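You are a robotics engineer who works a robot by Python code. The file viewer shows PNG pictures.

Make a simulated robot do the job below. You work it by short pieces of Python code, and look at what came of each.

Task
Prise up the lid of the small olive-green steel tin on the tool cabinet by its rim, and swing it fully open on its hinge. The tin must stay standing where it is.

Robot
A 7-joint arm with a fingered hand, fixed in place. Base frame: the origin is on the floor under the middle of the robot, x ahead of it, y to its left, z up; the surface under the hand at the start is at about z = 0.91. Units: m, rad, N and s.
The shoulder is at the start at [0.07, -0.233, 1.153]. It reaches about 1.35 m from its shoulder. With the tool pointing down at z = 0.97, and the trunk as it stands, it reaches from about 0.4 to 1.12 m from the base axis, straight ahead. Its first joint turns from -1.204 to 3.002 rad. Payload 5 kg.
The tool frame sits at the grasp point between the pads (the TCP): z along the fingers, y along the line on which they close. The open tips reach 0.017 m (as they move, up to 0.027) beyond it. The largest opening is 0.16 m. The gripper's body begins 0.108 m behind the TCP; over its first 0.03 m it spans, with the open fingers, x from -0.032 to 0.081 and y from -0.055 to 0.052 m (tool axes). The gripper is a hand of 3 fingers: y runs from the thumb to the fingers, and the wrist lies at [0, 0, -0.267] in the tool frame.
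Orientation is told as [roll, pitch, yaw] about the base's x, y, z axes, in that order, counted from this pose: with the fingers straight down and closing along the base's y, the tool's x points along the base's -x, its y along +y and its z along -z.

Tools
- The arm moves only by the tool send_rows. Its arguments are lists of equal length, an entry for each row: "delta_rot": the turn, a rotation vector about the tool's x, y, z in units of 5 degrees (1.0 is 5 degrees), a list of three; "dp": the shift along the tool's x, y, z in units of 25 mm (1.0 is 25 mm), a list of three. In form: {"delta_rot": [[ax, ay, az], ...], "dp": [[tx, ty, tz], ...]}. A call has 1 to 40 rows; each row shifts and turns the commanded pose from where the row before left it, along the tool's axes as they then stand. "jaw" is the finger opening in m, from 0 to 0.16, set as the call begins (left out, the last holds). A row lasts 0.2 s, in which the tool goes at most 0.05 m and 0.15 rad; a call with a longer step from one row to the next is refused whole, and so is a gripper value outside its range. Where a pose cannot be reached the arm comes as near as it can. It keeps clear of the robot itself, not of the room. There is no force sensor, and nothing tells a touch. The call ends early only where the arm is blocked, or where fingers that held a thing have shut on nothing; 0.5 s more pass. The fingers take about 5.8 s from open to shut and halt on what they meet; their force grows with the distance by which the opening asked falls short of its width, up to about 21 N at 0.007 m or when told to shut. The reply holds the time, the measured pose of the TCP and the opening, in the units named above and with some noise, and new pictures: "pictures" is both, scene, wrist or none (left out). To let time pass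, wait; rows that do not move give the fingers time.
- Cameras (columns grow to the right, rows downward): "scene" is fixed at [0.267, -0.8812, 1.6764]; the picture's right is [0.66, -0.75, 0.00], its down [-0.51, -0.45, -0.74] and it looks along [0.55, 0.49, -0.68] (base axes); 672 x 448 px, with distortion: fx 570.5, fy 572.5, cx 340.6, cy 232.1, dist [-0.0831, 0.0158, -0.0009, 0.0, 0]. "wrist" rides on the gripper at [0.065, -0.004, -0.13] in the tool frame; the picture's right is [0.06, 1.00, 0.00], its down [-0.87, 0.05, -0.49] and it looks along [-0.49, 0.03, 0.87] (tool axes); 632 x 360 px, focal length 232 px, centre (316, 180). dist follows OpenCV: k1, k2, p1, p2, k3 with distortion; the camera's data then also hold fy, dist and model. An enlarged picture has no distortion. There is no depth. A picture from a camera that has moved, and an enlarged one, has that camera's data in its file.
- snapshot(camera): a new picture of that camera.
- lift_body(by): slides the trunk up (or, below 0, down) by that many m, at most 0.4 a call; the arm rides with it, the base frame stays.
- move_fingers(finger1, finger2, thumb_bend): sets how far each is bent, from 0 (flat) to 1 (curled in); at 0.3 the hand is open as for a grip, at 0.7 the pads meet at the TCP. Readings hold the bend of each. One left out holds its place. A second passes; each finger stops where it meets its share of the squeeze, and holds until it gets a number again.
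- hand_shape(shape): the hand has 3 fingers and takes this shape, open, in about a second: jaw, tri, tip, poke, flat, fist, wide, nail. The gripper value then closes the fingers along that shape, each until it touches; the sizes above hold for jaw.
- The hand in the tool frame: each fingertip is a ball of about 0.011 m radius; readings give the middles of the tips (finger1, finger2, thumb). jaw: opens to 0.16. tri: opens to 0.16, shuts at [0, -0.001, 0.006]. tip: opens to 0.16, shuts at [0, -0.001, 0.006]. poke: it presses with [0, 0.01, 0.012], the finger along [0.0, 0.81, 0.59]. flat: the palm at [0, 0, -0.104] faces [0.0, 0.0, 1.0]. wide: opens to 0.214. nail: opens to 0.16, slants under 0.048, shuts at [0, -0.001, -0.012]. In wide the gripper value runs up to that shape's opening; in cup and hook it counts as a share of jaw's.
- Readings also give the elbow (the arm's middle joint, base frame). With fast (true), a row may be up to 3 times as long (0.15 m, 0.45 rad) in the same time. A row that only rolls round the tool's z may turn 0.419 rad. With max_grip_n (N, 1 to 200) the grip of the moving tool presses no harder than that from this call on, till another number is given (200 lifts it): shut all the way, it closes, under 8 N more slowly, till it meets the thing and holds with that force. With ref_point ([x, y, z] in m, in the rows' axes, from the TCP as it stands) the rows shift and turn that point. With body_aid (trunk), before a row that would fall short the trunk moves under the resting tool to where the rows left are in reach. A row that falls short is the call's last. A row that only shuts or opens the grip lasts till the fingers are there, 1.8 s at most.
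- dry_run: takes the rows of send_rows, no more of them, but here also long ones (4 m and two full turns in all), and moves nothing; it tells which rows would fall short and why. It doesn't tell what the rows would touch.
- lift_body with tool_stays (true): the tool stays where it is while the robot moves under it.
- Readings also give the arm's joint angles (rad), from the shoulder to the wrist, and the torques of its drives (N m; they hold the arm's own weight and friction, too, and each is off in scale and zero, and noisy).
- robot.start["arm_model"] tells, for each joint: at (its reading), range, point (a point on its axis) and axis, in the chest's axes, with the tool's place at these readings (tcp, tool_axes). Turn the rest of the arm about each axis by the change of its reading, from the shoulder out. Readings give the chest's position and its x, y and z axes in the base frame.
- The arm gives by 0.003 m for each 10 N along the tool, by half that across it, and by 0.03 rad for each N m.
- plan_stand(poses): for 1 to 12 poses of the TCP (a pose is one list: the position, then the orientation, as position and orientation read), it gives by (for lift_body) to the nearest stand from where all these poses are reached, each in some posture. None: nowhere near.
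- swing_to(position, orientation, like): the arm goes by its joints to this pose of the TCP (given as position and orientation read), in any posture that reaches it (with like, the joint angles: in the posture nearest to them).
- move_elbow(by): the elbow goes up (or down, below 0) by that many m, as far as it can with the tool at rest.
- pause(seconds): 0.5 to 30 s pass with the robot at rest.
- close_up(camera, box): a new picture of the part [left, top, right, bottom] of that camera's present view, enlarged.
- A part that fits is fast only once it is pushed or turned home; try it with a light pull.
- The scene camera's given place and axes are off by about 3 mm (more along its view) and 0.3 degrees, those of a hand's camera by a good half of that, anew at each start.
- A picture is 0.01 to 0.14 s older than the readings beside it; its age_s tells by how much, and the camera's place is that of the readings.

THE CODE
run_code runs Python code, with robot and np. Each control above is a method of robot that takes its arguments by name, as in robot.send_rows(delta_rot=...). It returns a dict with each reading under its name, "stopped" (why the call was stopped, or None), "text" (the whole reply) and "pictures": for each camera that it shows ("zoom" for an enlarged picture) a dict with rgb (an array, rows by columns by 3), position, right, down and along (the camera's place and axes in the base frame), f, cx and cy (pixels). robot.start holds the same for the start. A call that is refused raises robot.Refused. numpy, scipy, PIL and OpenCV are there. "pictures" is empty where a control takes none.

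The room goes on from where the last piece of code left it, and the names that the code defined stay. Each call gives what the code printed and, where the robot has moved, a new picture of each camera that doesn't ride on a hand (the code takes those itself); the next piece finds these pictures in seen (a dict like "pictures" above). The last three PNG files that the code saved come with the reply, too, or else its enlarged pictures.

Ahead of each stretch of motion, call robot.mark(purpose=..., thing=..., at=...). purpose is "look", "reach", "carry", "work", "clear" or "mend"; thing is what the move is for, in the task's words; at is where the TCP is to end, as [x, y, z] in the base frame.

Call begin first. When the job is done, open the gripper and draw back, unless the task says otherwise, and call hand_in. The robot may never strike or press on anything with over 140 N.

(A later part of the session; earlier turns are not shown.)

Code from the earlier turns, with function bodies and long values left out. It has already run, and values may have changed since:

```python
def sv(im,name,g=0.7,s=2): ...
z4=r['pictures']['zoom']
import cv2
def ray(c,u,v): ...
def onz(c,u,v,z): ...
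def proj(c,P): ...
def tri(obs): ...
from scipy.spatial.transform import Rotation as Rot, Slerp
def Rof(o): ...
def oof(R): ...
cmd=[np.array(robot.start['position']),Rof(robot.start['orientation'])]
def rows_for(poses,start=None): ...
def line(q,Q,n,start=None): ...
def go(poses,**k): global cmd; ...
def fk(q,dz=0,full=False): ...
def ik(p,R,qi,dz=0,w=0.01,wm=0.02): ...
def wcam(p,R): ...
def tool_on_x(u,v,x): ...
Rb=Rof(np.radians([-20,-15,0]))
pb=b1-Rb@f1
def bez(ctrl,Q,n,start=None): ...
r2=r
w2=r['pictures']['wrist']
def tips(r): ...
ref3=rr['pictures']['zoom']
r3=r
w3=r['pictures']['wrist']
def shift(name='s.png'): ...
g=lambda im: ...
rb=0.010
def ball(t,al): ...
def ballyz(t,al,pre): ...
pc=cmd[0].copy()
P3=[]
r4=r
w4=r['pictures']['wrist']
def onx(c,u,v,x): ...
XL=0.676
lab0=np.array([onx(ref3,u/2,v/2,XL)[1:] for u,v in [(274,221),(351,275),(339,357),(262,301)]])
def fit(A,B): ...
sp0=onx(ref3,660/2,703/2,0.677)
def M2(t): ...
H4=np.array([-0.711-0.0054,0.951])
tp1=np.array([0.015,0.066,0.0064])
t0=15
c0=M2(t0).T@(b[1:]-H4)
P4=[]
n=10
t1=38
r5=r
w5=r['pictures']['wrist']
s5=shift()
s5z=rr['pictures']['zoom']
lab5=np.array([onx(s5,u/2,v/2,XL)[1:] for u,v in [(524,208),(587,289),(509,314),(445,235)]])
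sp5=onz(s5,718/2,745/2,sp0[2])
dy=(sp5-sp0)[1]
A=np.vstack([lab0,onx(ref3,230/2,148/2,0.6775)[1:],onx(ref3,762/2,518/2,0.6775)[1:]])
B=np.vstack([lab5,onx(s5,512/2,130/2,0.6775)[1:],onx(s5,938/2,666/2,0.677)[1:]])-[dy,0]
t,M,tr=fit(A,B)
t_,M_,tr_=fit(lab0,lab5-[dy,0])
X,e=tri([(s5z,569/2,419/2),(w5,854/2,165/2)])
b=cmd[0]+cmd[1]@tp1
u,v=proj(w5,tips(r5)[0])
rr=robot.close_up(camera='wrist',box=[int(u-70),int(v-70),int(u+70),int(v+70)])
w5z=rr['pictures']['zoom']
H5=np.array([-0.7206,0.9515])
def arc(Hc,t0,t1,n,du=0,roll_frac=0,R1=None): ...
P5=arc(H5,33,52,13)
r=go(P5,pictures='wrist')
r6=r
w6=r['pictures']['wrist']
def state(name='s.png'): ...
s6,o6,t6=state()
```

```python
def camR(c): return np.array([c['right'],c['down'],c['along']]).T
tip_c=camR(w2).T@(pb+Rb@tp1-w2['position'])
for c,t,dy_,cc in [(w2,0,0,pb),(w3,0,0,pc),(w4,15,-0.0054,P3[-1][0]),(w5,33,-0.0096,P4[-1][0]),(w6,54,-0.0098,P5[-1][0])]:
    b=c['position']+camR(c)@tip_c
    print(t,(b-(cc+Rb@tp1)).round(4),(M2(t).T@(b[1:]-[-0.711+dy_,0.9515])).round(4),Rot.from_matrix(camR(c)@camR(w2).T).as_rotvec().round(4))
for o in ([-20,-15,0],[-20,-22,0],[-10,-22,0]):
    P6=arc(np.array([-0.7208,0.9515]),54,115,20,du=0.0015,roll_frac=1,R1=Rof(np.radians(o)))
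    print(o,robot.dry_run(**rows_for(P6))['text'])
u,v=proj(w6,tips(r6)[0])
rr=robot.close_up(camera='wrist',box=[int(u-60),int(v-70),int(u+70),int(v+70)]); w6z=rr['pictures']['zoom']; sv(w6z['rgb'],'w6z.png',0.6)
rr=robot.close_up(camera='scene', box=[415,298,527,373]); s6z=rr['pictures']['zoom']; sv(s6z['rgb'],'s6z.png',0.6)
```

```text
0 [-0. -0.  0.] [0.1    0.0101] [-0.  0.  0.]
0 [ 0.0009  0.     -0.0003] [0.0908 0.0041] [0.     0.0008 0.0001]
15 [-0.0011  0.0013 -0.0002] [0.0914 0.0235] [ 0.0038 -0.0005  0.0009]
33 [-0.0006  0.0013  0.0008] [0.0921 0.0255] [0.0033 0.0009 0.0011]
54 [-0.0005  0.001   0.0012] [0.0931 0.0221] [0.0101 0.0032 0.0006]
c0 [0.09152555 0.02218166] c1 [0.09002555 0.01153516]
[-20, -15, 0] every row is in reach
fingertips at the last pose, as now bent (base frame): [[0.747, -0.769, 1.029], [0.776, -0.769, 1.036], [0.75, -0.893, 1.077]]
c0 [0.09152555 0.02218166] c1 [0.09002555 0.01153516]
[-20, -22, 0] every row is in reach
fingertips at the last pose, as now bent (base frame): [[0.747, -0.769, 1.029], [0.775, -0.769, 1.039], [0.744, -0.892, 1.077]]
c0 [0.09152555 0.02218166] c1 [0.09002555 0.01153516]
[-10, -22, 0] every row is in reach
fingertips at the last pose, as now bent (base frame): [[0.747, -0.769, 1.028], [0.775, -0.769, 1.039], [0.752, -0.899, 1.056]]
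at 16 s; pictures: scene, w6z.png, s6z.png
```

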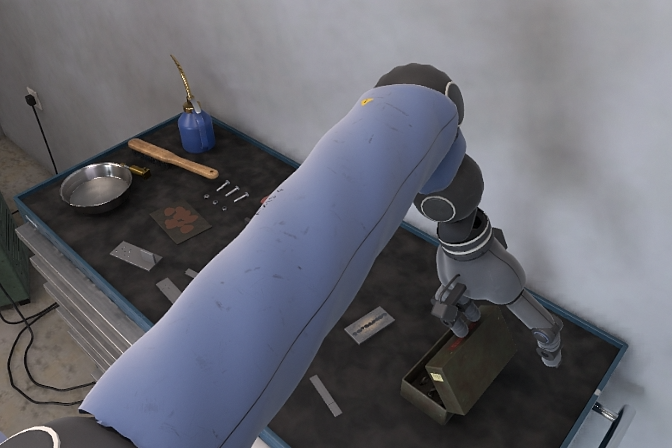

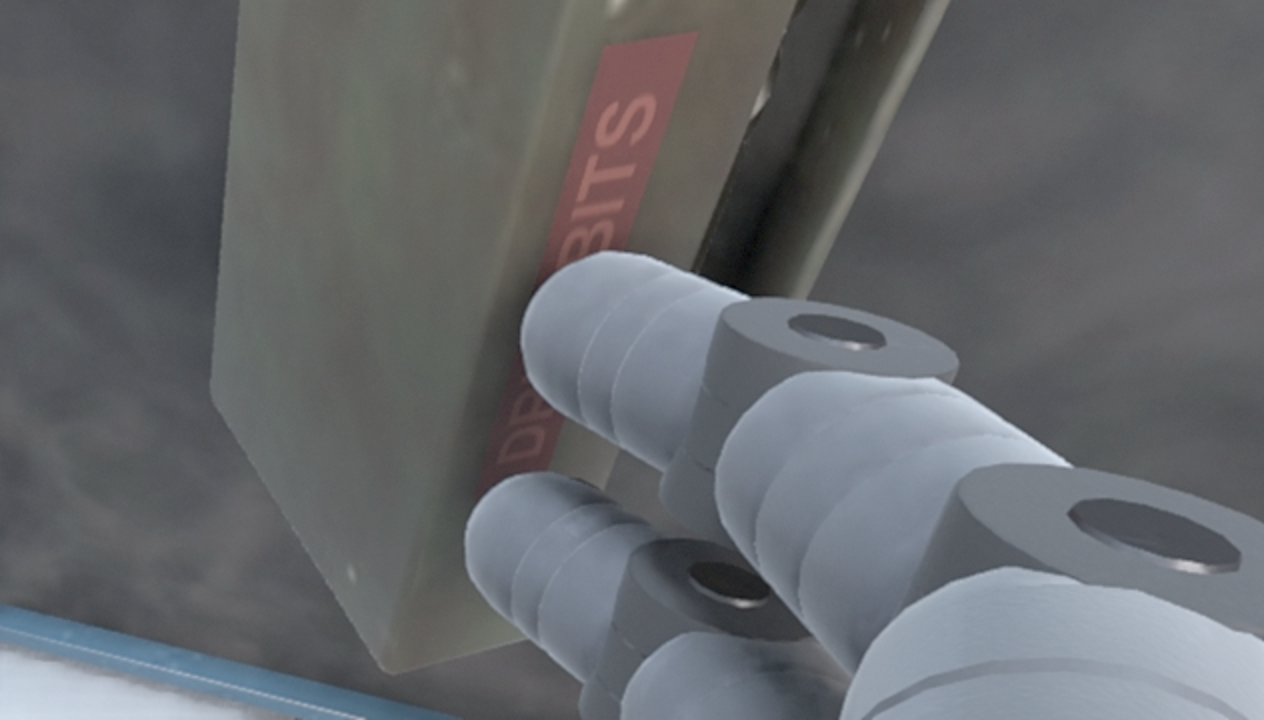

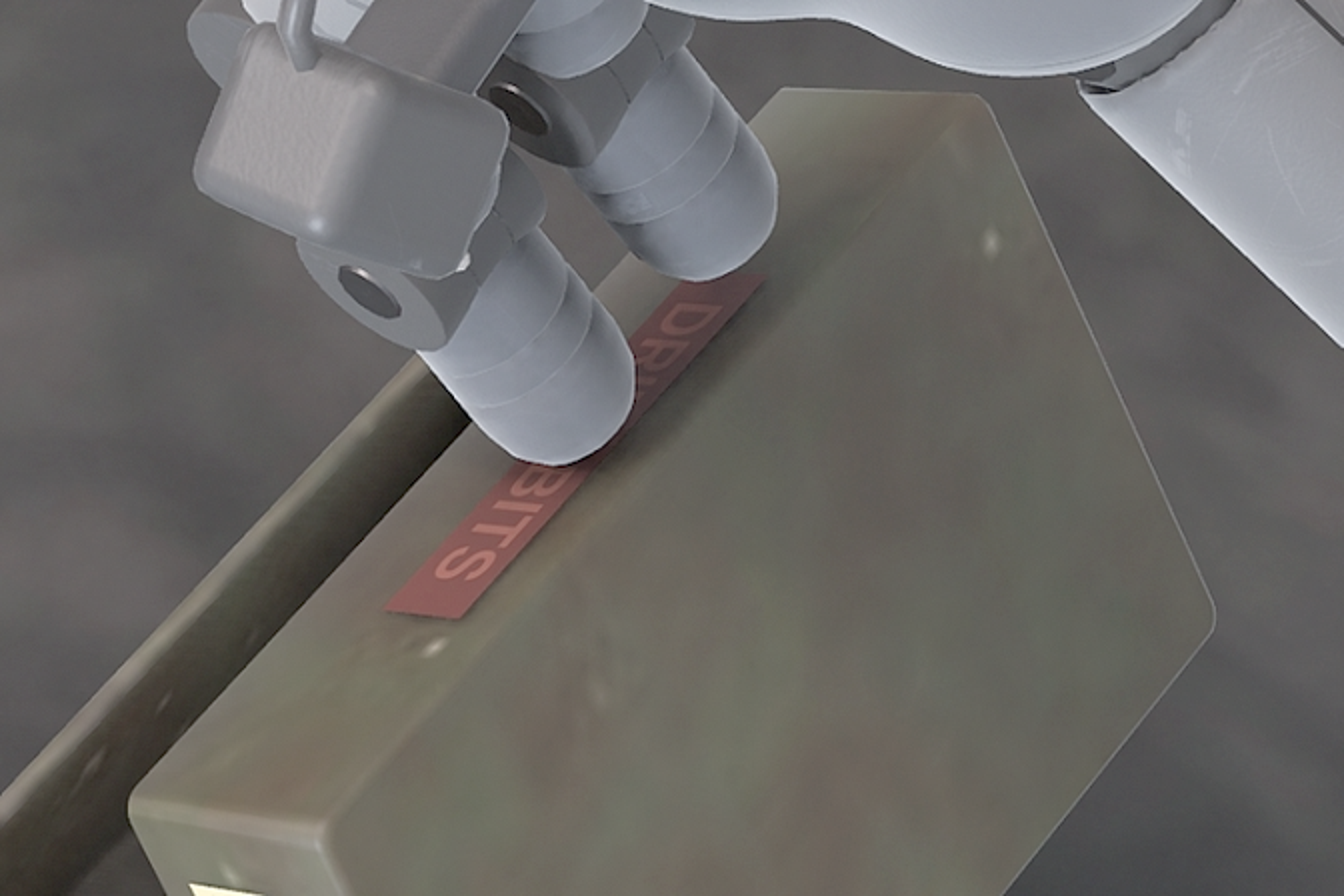

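```python
H6=np.array([-0.7208,0.9515])
P6=arc(H6,54,90,16,du=lambda s:0.0014*min(1,s/0.25),roll_frac=1,R1=Rof(np.radians([-20,-20,0])))
robot.mark(purpose='work',thing="lid of the tin",at=P6[-1][0].tolist())
r=go(P6,pictures='wrist'); r7=r
w7=r['pictures']['wrist']; sv(w7['rgb'],'w7.png',0.7)
s7,o7,t7=state()
b=w7['position']+camR(w7)@tip_c; print(b,b-(cmd[0]+cmd[1]@tp1), M2(t7).T@(b[1:]-H6))
```

```text
c0 [0.09152555 0.02218166] c1 [0.09012555 0.01589848]
time: 19.9
position: [0.7511, -0.7939, 1.0794]
orientation: [-0.32, -0.342, -0.006]
opening: 0.1098
shape: jaw
bend: [0.43, 0.43, 0.43]
fingertips: [[0.0151, 0.065, 0.0061], [-0.0153, 0.0654, 0.0068], [0.0001, -0.0669, 0.0046]]
joint angles: [2.574, 1.182, -2.398, 1.548, -1.466, -0.075, 0.288]
joint torques: [19.34, -32.93, 12.9, -2.78, 1.56, 0.68, 0.25]
elbow: [0.2187, -0.7437, 1.3369]
joints allow a turn about the tool's z of: [2.618, -3.316]
trunk travel left (down, up): [-0.543, 0.397]
chest position: [0.0021, -0.0068, 1.1524]
chest axes: [[1.0, 0.0, -0.0018], [0.0, 1.0, 0.0056], [0.0018, -0.0056, 1.0]]
cmd [ 0.752  -0.7965  1.0736] [-0.349 -0.349 -0.   ]
botF [ 0.7 -8.9  0. ] 0.98
botB [ 0.  -9.3  0. ] 0.98
spot [ 0.2 -9.  -0. ] 1.0
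lid angle 90.45001834180621 radius 0.06826363868965786 0.06755203646528318
ball in lid frame [0.09024605 0.01498743]
[ 0.74555657 -0.73468274  1.04884435] [-0.00208145  0.00201574  0.0072188 ] [0.09745039 0.01311774]
at 20 s; pictures: scene, w7.png, s.png
```

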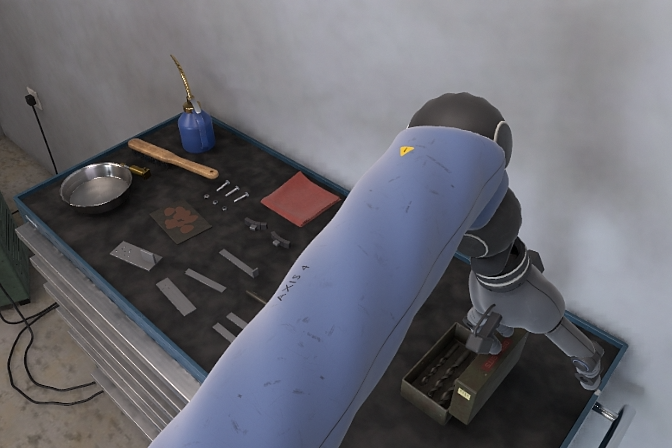

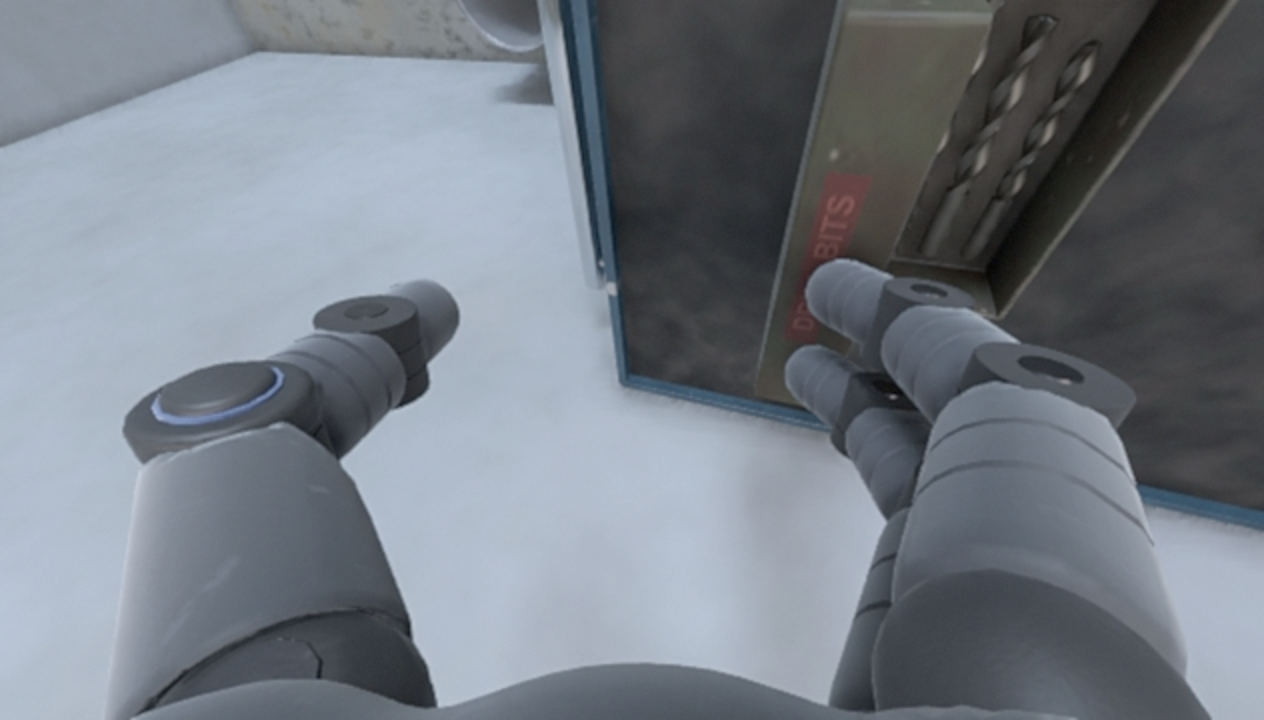

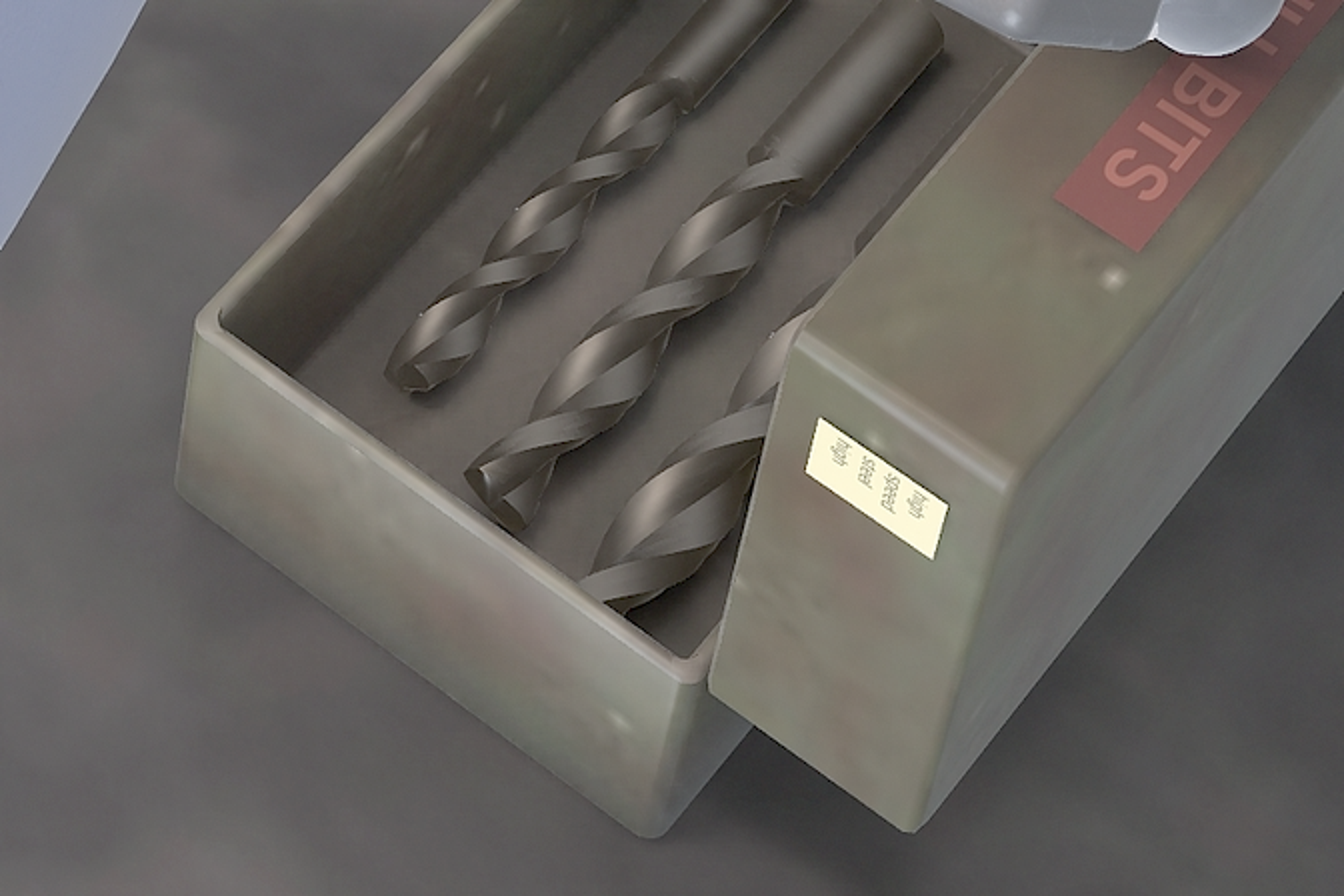

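```python
lab7=np.array([onx(s7,u/2,v/2,XL)[1:] for u,v in [(948,504),(934,559),(805,471),(821,417)]])
lab6=np.array([onx(s6,u/2,v/2,XL)[1:] for u,v in [(612,270),(651,350),(543,331),(505,253)]])
for lb in (lab6,lab7):
    t,M,tr=fit(lab0,lb-[-0.009,0]);print(t,np.linalg.solve(np.eye(2)-M,tr))
for o in ([(s7,1112/2,278/2),(w7,834/2,154/2)],[(s7,1140/2,252/2),(w7,828/2,174/2)],[(s7,1056/2,198/2),(w7,872/2,175/2)]): print(tri(o))
for o in ([(s6z,433/2,648/2),(w6,845/2,160/2)],[(s6z,461/2,620/2),(w6z,604/2,47/2)],[(s6z,386/2,611/2),(w6z,698/2,33/2)]): 
    X,e=tri(o); print(X,e,M2(54).T@(X[1:]-H6))
p,Q,pts,axs=fk(np.array(r7['joint angles']),full=True); print(p,oof(Q))
J=np.array([np.cross(a,tips(r7)[0]-q) for a,q in zip(axs,pts)])
def grav(q):
    p,Q,pts,axs=fk(np.array(q),full=True)
    pl=[(pts[3],3),(pts[5],5),((pts[5]+p)/2,7)]
    return np.array([[np.cross(axs[i],P-pts[i])[2]*9.81*(i<k) for P,k in pl] for i in range(7)])
free=[(robot.start['joint angles'],robot.start['joint torques']),([2.576,0.927,-2.438,1.929,-1.344,0.194,0.834],[32.38,-25.23,17.65,-8.56,0.41,0.03,0.15]),(r2['joint angles'],r2['joint torques'])]
ms=np.linalg.lstsq(np.vstack([grav(q) for q,_ in free]),np.hstack([t for _,t in free]),rcond=None)[0]; print(ms)
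off=np.mean([np.array(t)-grav(q)@ms for q,t in free[1:]],0)
def force(r):
    p,Q,pts,axs=fk(np.array(r['joint angles']),full=True); J=np.array([np.cross(a,tips(r)[0]-q) for a,q in zip(axs,pts)])
    d=np.array(r['joint torques'])-grav(r['joint angles'])@ms-off; w=np.array([1,1,1,1,3,3,3])
    return (-np.linalg.lstsq(J*w[:,None],d*w,rcond=None)[0]).round(1),d.round(1)
for rr_ in (r2,r3,r4,r5,r6,r7): print(force(rr_))
rr=robot.close_up(camera='scene', box=[440,310,552,385]); s7z=rr['pictures']['zoom']; sv(s7z['rgb'],'s7z.png',0.6)
```

```text
53.48666047442253 [-0.71237282  0.95313797]
89.57671112504723 [-0.71228396  0.95286792]
(array([ 0.70512815, -0.74657007,  1.0407868 ]), [np.float64(0.0009514292782442558), np.float64(0.0009514292782441702)])
(array([ 0.71192683, -0.74665387,  1.03850505]), [np.float64(0.0011082638018235183), np.float64(0.0011082638018234249)])
(array([ 0.70745319, -0.73654875,  1.04542139]), [np.float64(0.0010352994999587603), np.float64(0.0010352994999585166)])
[ 0.70611513 -0.69288787  1.03853994] [np.float64(0.0005947347340574299), np.float64(0.0005947347340571175)] [0.08682313 0.02857941]
[ 0.71176871 -0.69294862  1.03802708] [np.float64(0.000714071002084665), np.float64(0.0007140710020847259)] [0.0863725 0.0283271]
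[ 0.71161467 -0.68372652  1.03167212] [np.float64(0.0007248011629923523), np.float64(0.0007248011629921781)] [0.08665185 0.01713092]
[ 0.74981669 -0.7880525   1.08495246] [-0.32563668 -0.34316195 -0.00569814]
[4.97314763 2.45067646 1.41676876]
(array([-0.1,  0. , -1. ]), array([ 0.7, -0.3,  0.6,  0.3,  0.1, -0.2, -0.1]))
(array([ 1.2, -0.6,  0.1]), array([ 1. ,  1.1, -1.1,  2.2, -0.2,  0.1, -0. ]))
(array([ 0.3,  2.2, -1. ]), array([ 1.5,  1. , -1.1, -1.3, -0.4, -0.4,  0.2]))
(array([ 0.9,  3. , -0.1]), array([ 0.9,  1.1, -2.2,  0.1, -0.7, -0.8,  0.1]))
(array([-1.4,  3.3,  5.4]), array([-3.9,  3.1, -2.4, -1.1, -0.3, -0.6,  0.1]))
(array([-4.1, -1.4, 16. ]), array([-10.7,   4.1,  -7.5,   2. ,   0. ,   1. ,   0.2]))
at 20 s; pictures: s7z.png
```

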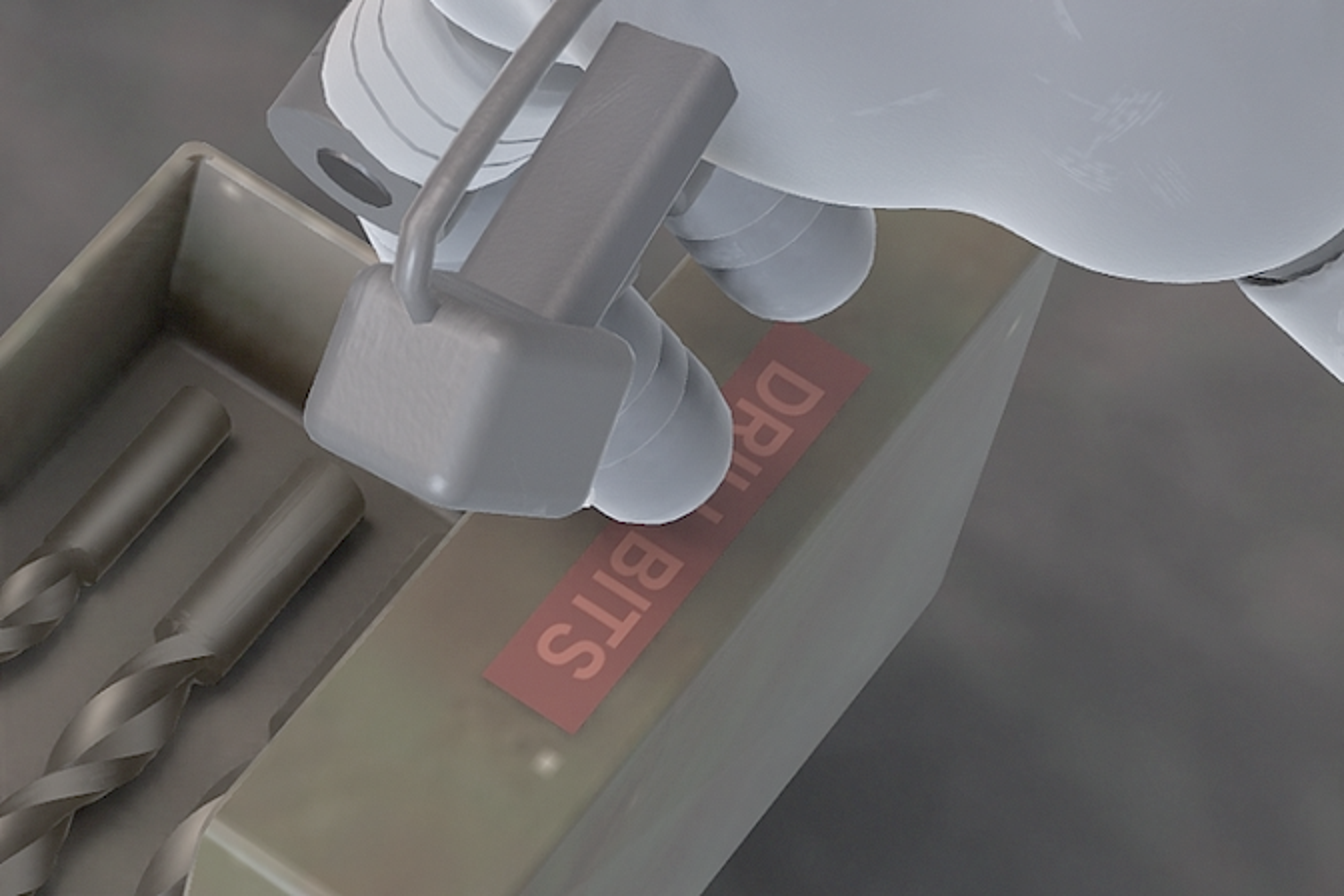

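```python
H7=np.array([-0.7215,0.9535])
P7=arc(H7,90,100,7,du=lambda s:-0.0052*min(1,s/0.5),roll_frac=1)
robot.mark(purpose='work',thing="lid of the tin",at=P7[-1][0].tolist())
r=go(P7,pictures='wrist'); r8=r
w8=r['pictures']['wrist']; sv(w8['rgb'],'w8.png',0.7)
s8,o8,t8=state()
b=w8['position']+camR(w8)@tip_c; print(b,b-(cmd[0]+cmd[1]@tp1), M2(t8).T@(b[1:]-H7)); print(force(r))
```

```text
c0 [0.08812555 0.01519848] c1 [0.09332555 0.01345315]
time: 21.9
position: [0.7513, -0.81, 1.0783]
orientation: [-0.336, -0.347, -0.001]
opening: 0.1123
shape: jaw
bend: [0.42, 0.43, 0.42]
fingertips: [[0.015, 0.0678, 0.006], [-0.0153, 0.0654, 0.0068], [0.0001, -0.0669, 0.0046]]
joint angles: [2.574, 1.192, -2.396, 1.531, -1.459, -0.094, 0.258]
joint torques: [26.53, -33.73, 17.82, -2.75, 0.61, 0.34, 0.01]
elbow: [0.2197, -0.7446, 1.3323]
joints allow a turn about the tool's z of: [2.618, -3.142]
trunk travel left (down, up): [-0.543, 0.397]
chest position: [0.0025, -0.0069, 1.1517]
chest axes: [[1.0, 0.0001, -0.0026], [-0.0001, 1.0, 0.0059], [0.0026, -0.0059, 1.0]]
cmd [ 0.752  -0.8108  1.0751] [-0.349 -0.349 -0.   ]
botF [ 0.7 -8.9  0. ] 0.98
botB [ 0.  -9.3  0. ] 0.98
spot [ 0.2 -9.  -0. ] 1.0
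lid angle 100.79467681640914 radius 0.06826363868965786 0.06754142487961487
ball in lid frame [0.09556091 0.01227142]
[ 0.74714463 -0.75172854  1.04531899] [-0.0004934  -0.00077396  0.00224738] [0.09585573 0.01249685]
(array([ 1.7, -1. ,  5.4]), array([-3.3,  3.8, -2.6,  1.9, -1. ,  0.7, -0. ]))
at 22 s; pictures: scene, w8.png, s.png
```

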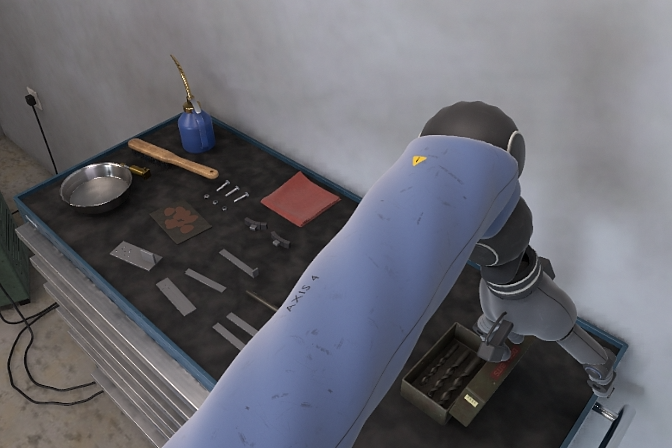

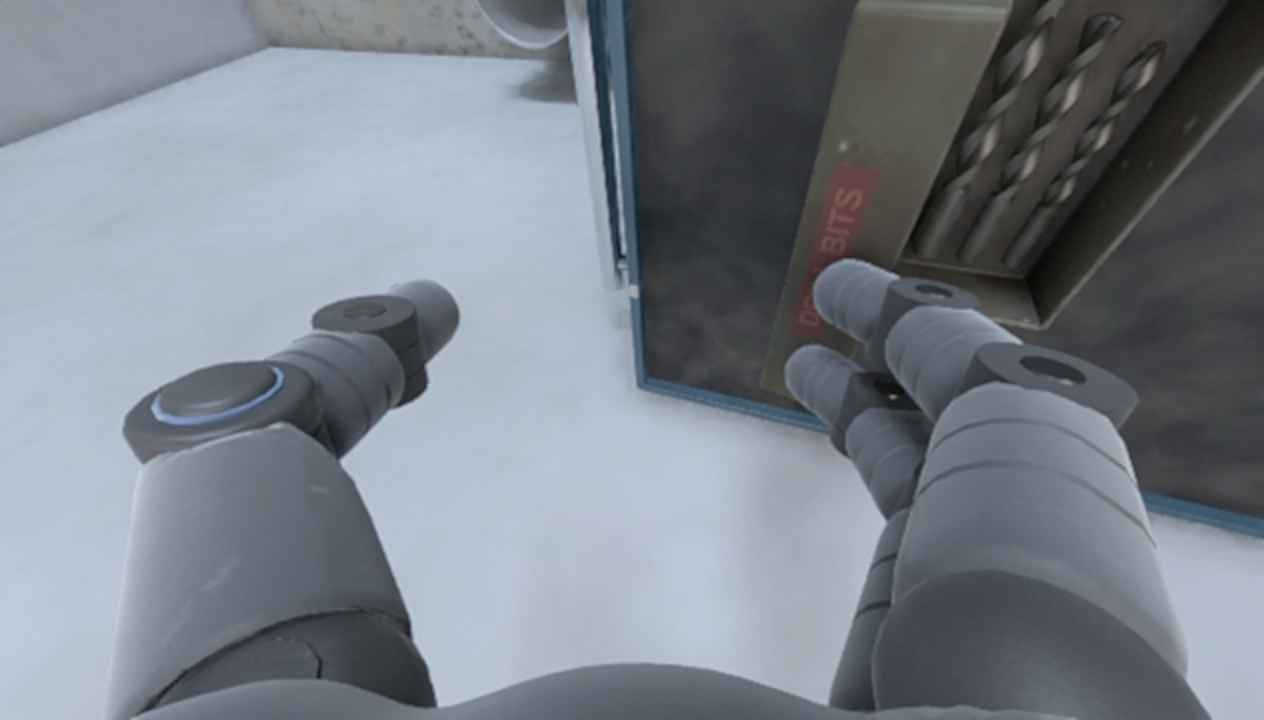

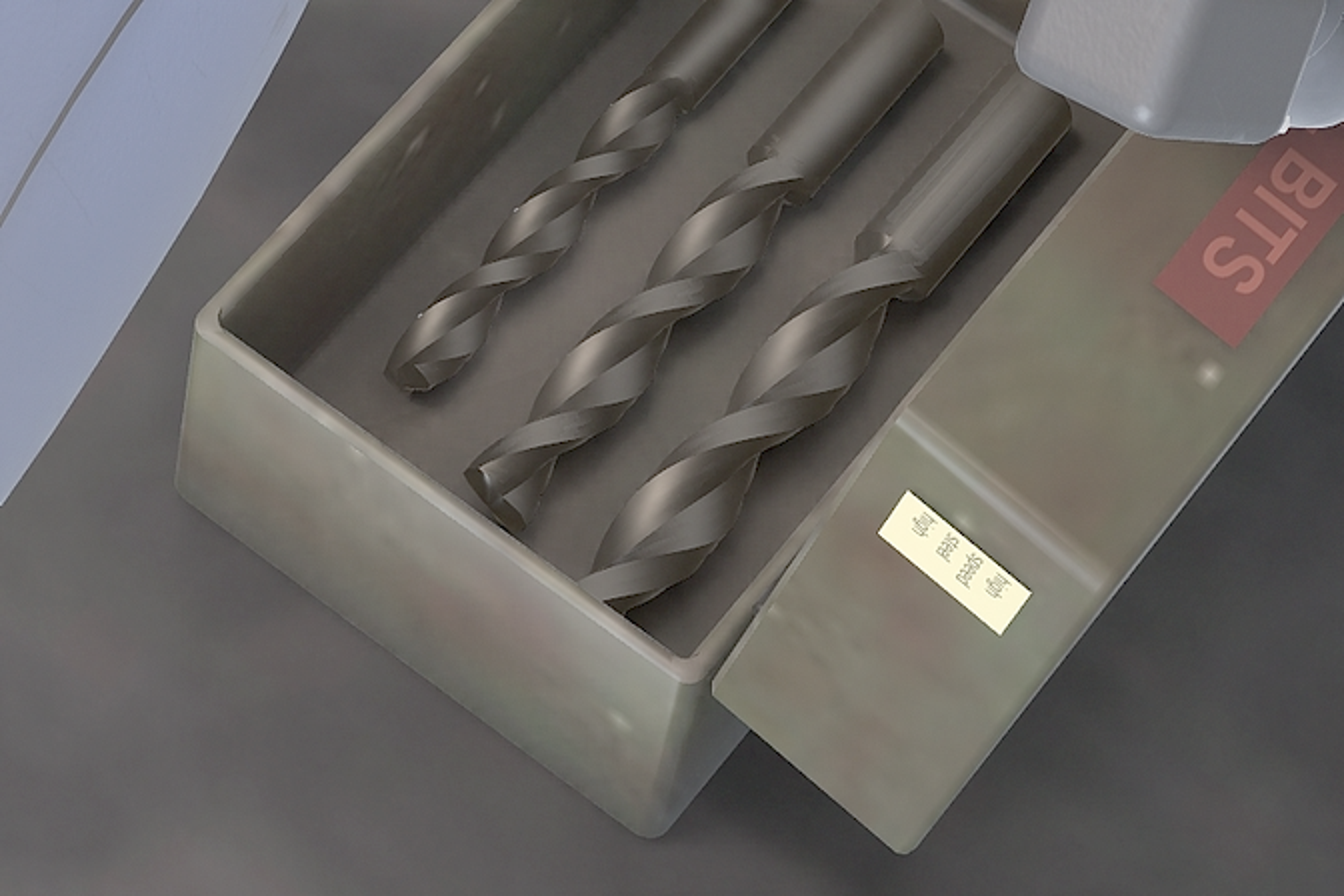

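```python
P8=arc(H7,100,108,5,du=-0.0004,roll_frac=1)
robot.mark(purpose='work',thing="lid of the tin",at=P8[-1][0].tolist())
r=go(P8,pictures='wrist'); r9=r
w9=r['pictures']['wrist']; sv(w9['rgb'],'w9.png',0.7)
s9,o9,t9=state()
b=w9['position']+camR(w9)@tip_c; print(b,b-(cmd[0]+cmd[1]@tp1), M2(t9).T@(b[1:]-H7)); print(force(r))
```

```text
c0 [0.09332555 0.01345315] c1 [0.09372555 0.01205689]
time: 23.2
position: [0.7516, -0.8219, 1.073]
orientation: [-0.338, -0.345, -0.002]
opening: 0.1106
shape: jaw
bend: [0.43, 0.43, 0.42]
fingertips: [[0.0152, 0.0652, 0.006], [-0.0153, 0.0654, 0.0068], [-0.0003, -0.0682, 0.0052]]
joint angles: [2.566, 1.199, -2.396, 1.511, -1.452, -0.101, 0.236]
joint torques: [25.38, -37.32, 17.43, -3.62, 1.11, 0.17, 0.07]
elbow: [0.2179, -0.746, 1.3286]
joints allow a turn about the tool's z of: [2.793, -3.142]
trunk travel left (down, up): [-0.543, 0.397]
chest position: [0.0026, -0.0072, 1.1517]
chest axes: [[1.0, 0.0, -0.0027], [0.0, 1.0, 0.0061], [0.0027, -0.0061, 1.0]]
cmd [ 0.752  -0.8218  1.0709] [-0.349 -0.349 -0.   ]
botF [ 13.3 -14.6  -0. ] 0.81
botB [  0.7 -10.1   0. ] 0.9
spot [  0.8 -11.8   0. ] 0.99
lid angle 110.03084920341098 radius 0.06826363868965786 0.06751597025900559
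ball in lid frame [0.09519191 0.00590051]
[ 0.74820917 -0.7631997   1.04109242] [ 0.00057115 -0.00127013  0.0021799 ] [0.09657704 0.00917453]
(array([-0.2, -0.9,  5.5]), array([-4.5,  0.4, -3. ,  0.8, -0.5,  0.5,  0. ]))
at 23 s; pictures: scene, w9.png, s.png
```

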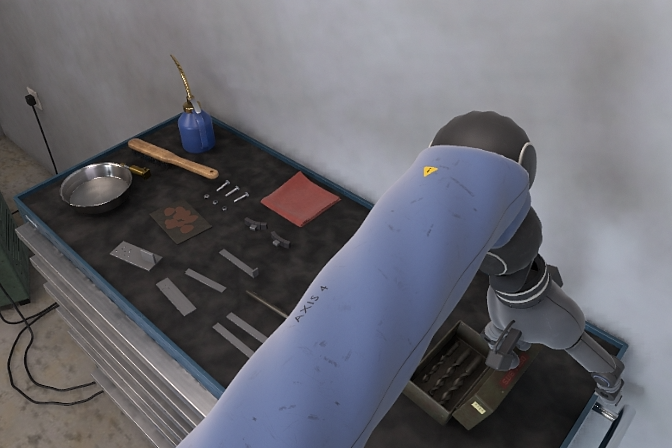

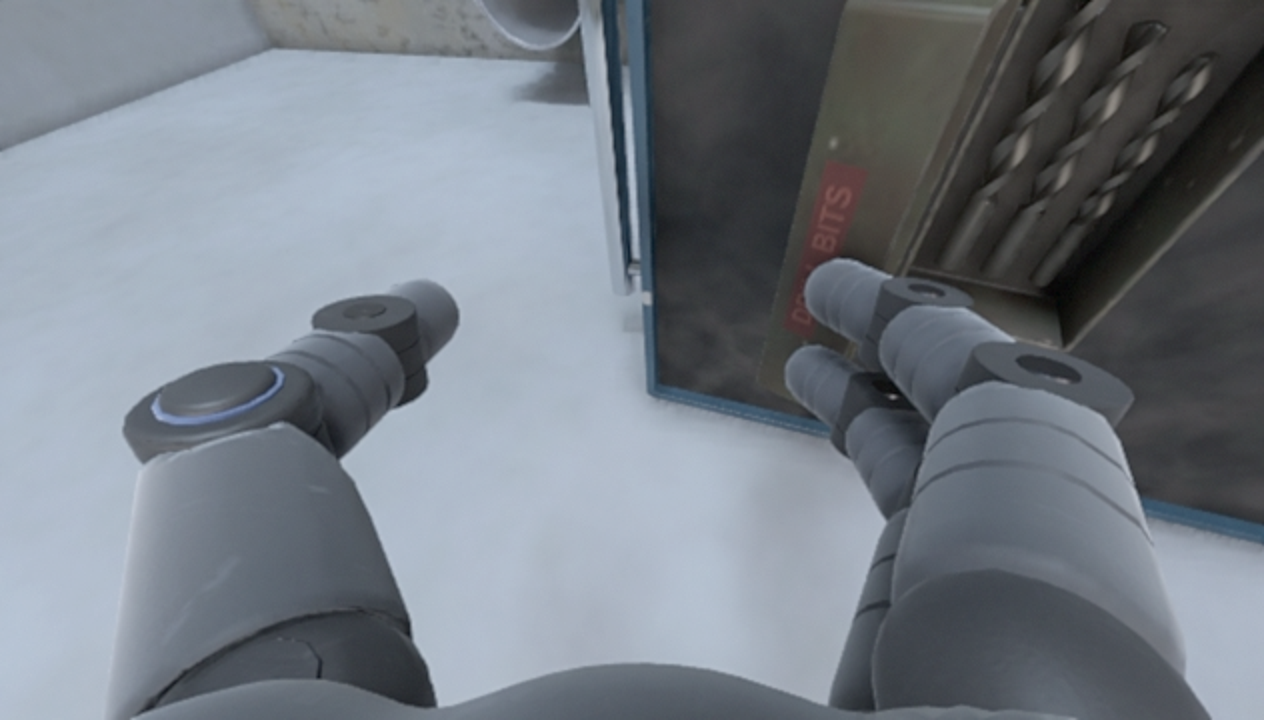

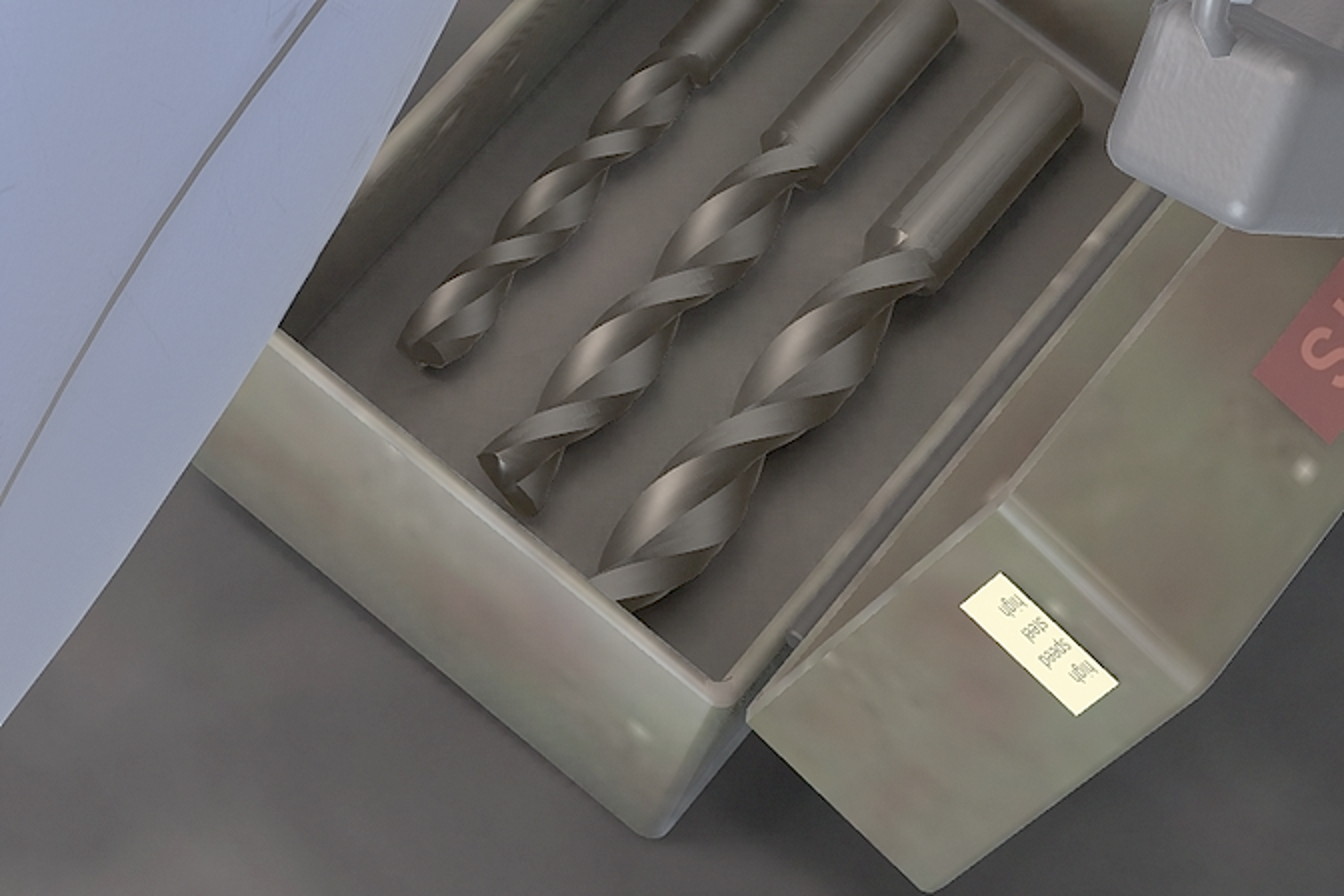

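```python
lab8=np.array([onx(s8,u/2,v/2,XL)[1:] for u,v in [(1031,594),(1003,635),(877,530),(909,490)]])
lab9=np.array([onx(s9,u/2,v/2,XL)[1:] for u,v in [(1119,682),(1078,716),(959,606),(1002,572)]])
t8_,_,_=fit(lab0,lab8); t9_,_,_=fit(lab0,lab9); print(t8_,t9_)
A=np.vstack([lab8]+[onx(s8,u/2,v/2,XL)[1:] for u,v in [(713,686),(903,856)]]);B=np.vstack([lab9]+[onx(s9,u/2,v/2,XL)[1:] for u,v in [(747,716),(930,893)]])
t,M,tr=fit(A,B);print('lid turned',t,np.linalg.solve(np.eye(2)-M,tr))
A=np.array([onx(s8,u/2,v/2,0.677)[1:] for u,v in [(357,452),(616,719),(690,682),(652,837)]]);B=np.array([onx(s9,u/2,v/2,0.677)[1:] for u,v in [(396,451),(638,729),(722,706),(653,837)]])
t,M,tr=fit(A,B);print('body turned',t,np.linalg.solve(np.eye(2)-M,tr))
print('lid 7->8',fit(lab7,lab8)[0])
Hs=np.array([-0.7123,0.9529]); a=lab0.mean(0)-Hs
for lb in (lab7,lab8):
    b=lb.mean(0)-Hs-[-0.009,0]; print(np.degrees(np.arctan2(b[1],b[0])-np.arctan2(a[1],a[0])))
```

```text
100.7341176340433 106.71086054460969
lid turned 6.8963901511119445 [-0.71881349  0.91103863]
body turned 7.0837550567268055 [-0.72112134  0.91168171]
lid 7->8 11.152517844079334
89.59890618281557
99.79974921772117
at 23 s; pictures: none, as the robot has not moved
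```

```python
piv=np.array([-0.7205,0.9105]); b=cmd[0]+cmd[1]@tp1; rel=b[1:]-piv
P9=[]
for a,up in [(0.6,0),(1.8,0),(3.1,0.0002),(4.3,0.0005),(5.0,0.001),(5.3,0.002),(5.3,0.0035),(5.3,0.007),(5.3,0.013),(5.3,0.02),(5.3,0.025)]:
    q=piv+M2(-a)@rel+up*np.array([-0.1,1])
    P9.append((np.r_[b[0],q]-cmd[1]@tp1,cmd[1]))
print(np.array([p for p,_ in P9]).round(4))
robot.mark(purpose='clear',thing="lid of the tin",at=P9[-1][0].tolist())
r=go(P9,pictures='wrist'); r10=r
w10=r['pictures']['wrist']; sv(w10['rgb'],'w10.png',0.7)
s10,o10,t10=state(); print(force(r))
```

```text
[[ 0.752  -0.8204  1.0713]
 [ 0.752  -0.8177  1.0721]
 [ 0.752  -0.8148  1.0732]
 [ 0.752  -0.8121  1.0742]
 [ 0.752  -0.8105  1.075 ]
 [ 0.752  -0.8099  1.0762]
 [ 0.752  -0.8101  1.0777]
 [ 0.752  -0.8104  1.0812]
 [ 0.752  -0.811   1.0872]
 [ 0.752  -0.8117  1.0942]
 [ 0.752  -0.8122  1.0992]]
time: 25.9
position: [0.7518, -0.8101, 1.0995]
orientation: [-0.346, -0.347, 0.002]
opening: 0.1115
shape: jaw
bend: [0.42, 0.43, 0.42]
fingertips: [[0.0149, 0.0657, 0.0069], [-0.0153, 0.0654, 0.0068], [0.0009, -0.0668, 0.0052]]
joint angles: [2.608, 1.169, -2.417, 1.518, -1.473, -0.079, 0.251]
joint torques: [29.46, -38.24, 19.31, -4.13, 1.15, -0.37, 0.2]
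elbow: [0.221, -0.7426, 1.3491]
joints allow a turn about the tool's z of: [2.618, -3.142]
trunk travel left (down, up): [-0.543, 0.397]
chest position: [0.0035, -0.0061, 1.1524]
chest axes: [[1.0, 0.0, -0.0031], [0.0, 1.0, 0.0063], [0.0031, -0.0063, 1.0]]
cmd [ 0.752  -0.8122  1.0992] [-0.349 -0.349 -0.   ]
botF [ 0.7 -8.9  0. ] 0.98
botB [ 0.  -9.3  0. ] 0.98
spot [ 0.2 -9.  -0. ] 1.0
lid angle 100.77960435732868 radius 0.06826363868965786 0.06754935899926674
ball in lid frame [0.11951949 0.00919657]
(array([ 1. , -0. ,  0.4]), array([-0.4, -0.2, -0.9,  0.8, -0.4, -0. ,  0.2]))
at 26 s; pictures: scene, w10.png, s.png
```

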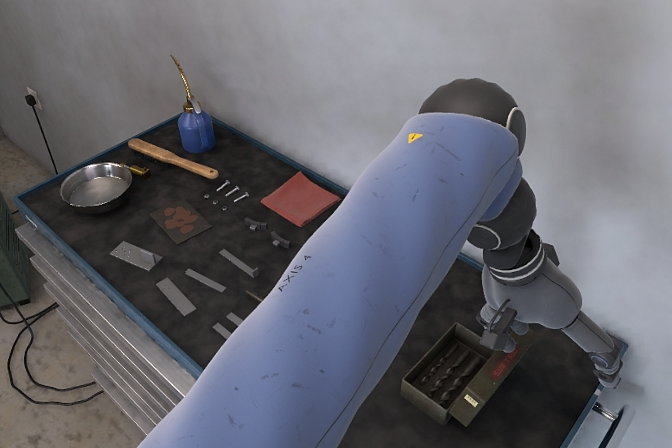

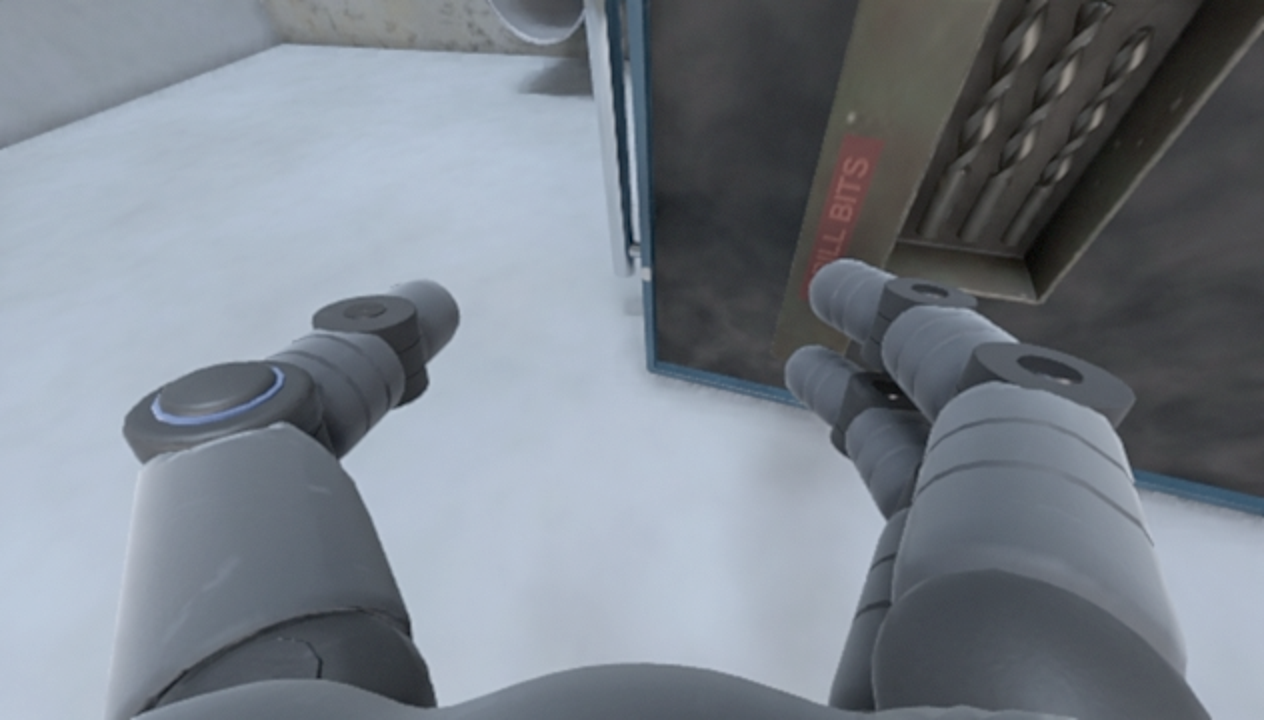

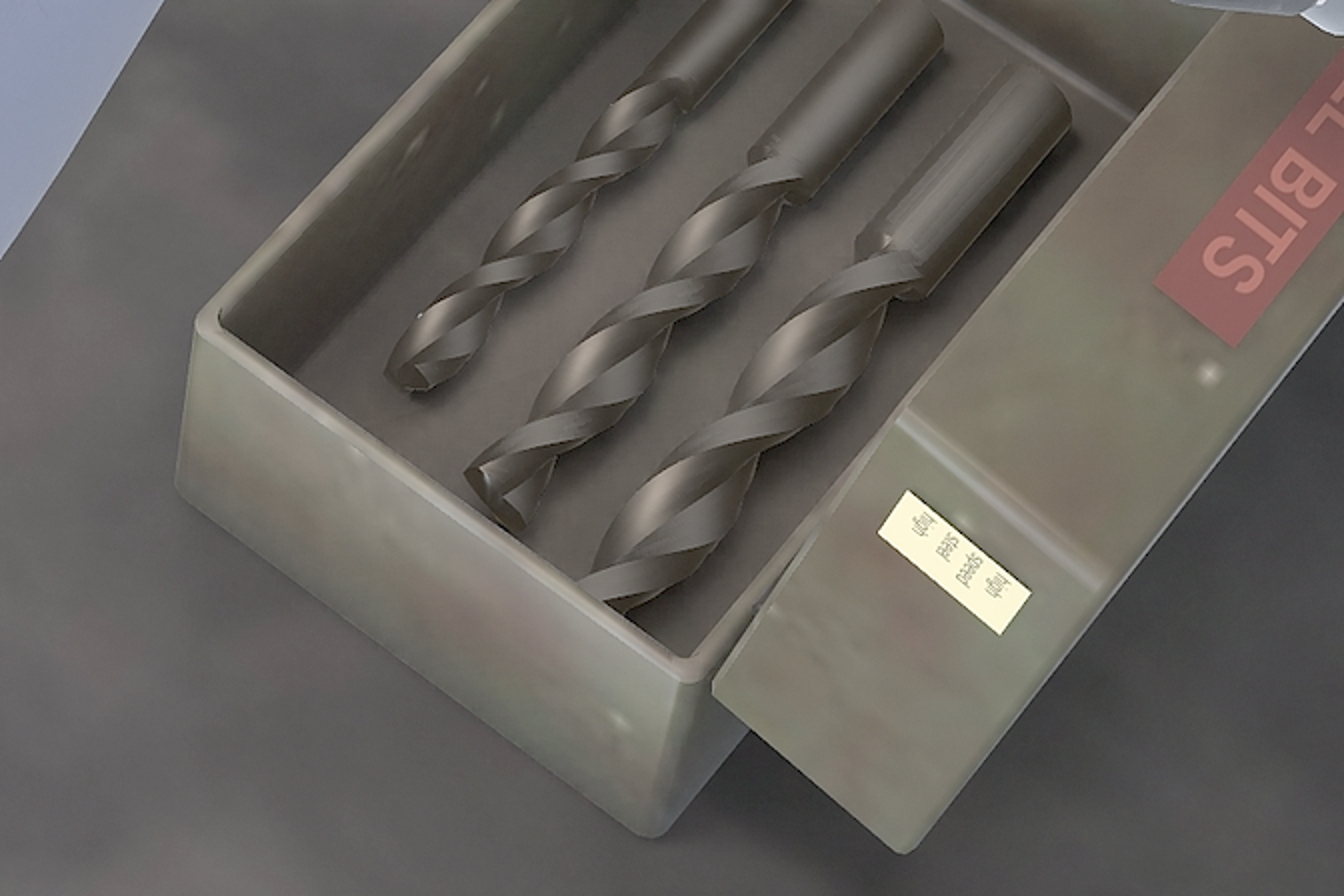

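```python
rr=robot.close_up(camera='scene', box=[390,310,520,400]); s10z=rr['pictures']['zoom']; sv(s10z['rgb'],'s10z.png',0.6)
print(onz(s10,196/2,325/2,0.952),onz(s7z,190/2,140/2,0.952),onz(s7z,0,340/2,0.952),onz(s10,487/2,0,0.952))
print('inner',onz(s10,219/2,315/2,0.952),onz(s7z,195/2,158/2,0.952))
print('orig top front edge',onz(z4,103/2,770/2,0.983),onz(z4,745/2,100/2,0.983))
print('wrist',onz(w10,1040/2,302/2,0.951),onz(w10,1262/2,28/2,0.951))
print('drill',tri([(s10,415/2,375/2),(w10,1138/2,36/2)]))
thp=np.array([0,-0.0672,0.005])
Rc=Rof(np.radians([3,-20,0]))
tgt=np.array([0.751,-0.661,0.947]); pcn=tgt-Rc@thp
P10=bez([cmd[0]+[0,0.12,0.0],pcn+[0,0,0.12],pcn],Rc,16)
for p,R in P10: print((p+R@thp).round(3),(p+R@[0,-0.098,-0.055]).round(3),(p+R@tp1).round(3))
print(robot.dry_run(**rows_for(P10))['text'])
```

```text
[ 0.6786325  -0.63954753  0.952     ] [ 0.82175588 -0.64016032  0.952     ] [ 0.77611011 -0.63960309  0.952     ] [ 0.74846269 -0.63858791  0.952     ]
inner [ 0.68194497 -0.64094657  0.952     ] [ 0.81955446 -0.64239269  0.952     ]
orig top front edge [ 0.67916703 -0.62899127  0.983     ] [ 0.82119077 -0.62935849  0.983     ]
wrist [ 0.82104881 -0.64057022  0.951     ] [ 0.7013885  -0.63927536  0.951     ]
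drill (array([ 0.71259966, -0.65603756,  0.91629893]), [np.float64(0.0003636141887025486), np.float64(0.00036361418870269416)])
[ 0.746 -0.873  1.116] [ 0.723 -0.882  1.179] [ 0.748 -0.748  1.067]
[ 0.746 -0.862  1.115] [ 0.723 -0.872  1.178] [ 0.747 -0.737  1.068]
[ 0.746 -0.845  1.113] [ 0.724 -0.856  1.176] [ 0.747 -0.719  1.069]
[ 0.747 -0.824  1.11 ] [ 0.724 -0.836  1.173] [ 0.746 -0.696  1.069]
[ 0.747 -0.799  1.106] [ 0.725 -0.814  1.168] [ 0.745 -0.671  1.068]
[ 0.748 -0.774  1.099] [ 0.725 -0.791  1.16 ] [ 0.744 -0.644  1.065]
[ 0.748 -0.749  1.089] [ 0.726 -0.768  1.15 ] [ 0.743 -0.618  1.06 ]
[ 0.748 -0.725  1.077] [ 0.726 -0.747  1.137] [ 0.741 -0.594  1.052]
[ 0.749 -0.705  1.061] [ 0.727 -0.729  1.12 ] [ 0.74  -0.573  1.041]
[ 0.749 -0.689  1.042] [ 0.728 -0.715  1.101] [ 0.739 -0.556  1.027]
[ 0.749 -0.676  1.022] [ 0.728 -0.705  1.079] [ 0.738 -0.543  1.01 ]
[ 0.75  -0.668  1.   ] [ 0.729 -0.698  1.057] [ 0.737 -0.535  0.993]
[ 0.75  -0.664  0.98 ] [ 0.73  -0.695  1.036] [ 0.736 -0.531  0.976]
[ 0.751 -0.662  0.963] [ 0.73  -0.695  1.018] [ 0.735 -0.529  0.961]
[ 0.751 -0.661  0.951] [ 0.731 -0.695  1.006] [ 0.735 -0.528  0.951]
[ 0.751 -0.661  0.947] [ 0.731 -0.695  1.002] [ 0.735 -0.528  0.947]
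every row is in reach
fingertips at the last pose, as now bent (base frame): [[0.735, -0.526, 0.947], [0.763, -0.527, 0.957], [0.751, -0.659, 0.947]]
at 26 s; pictures: scene, s10z.png
```

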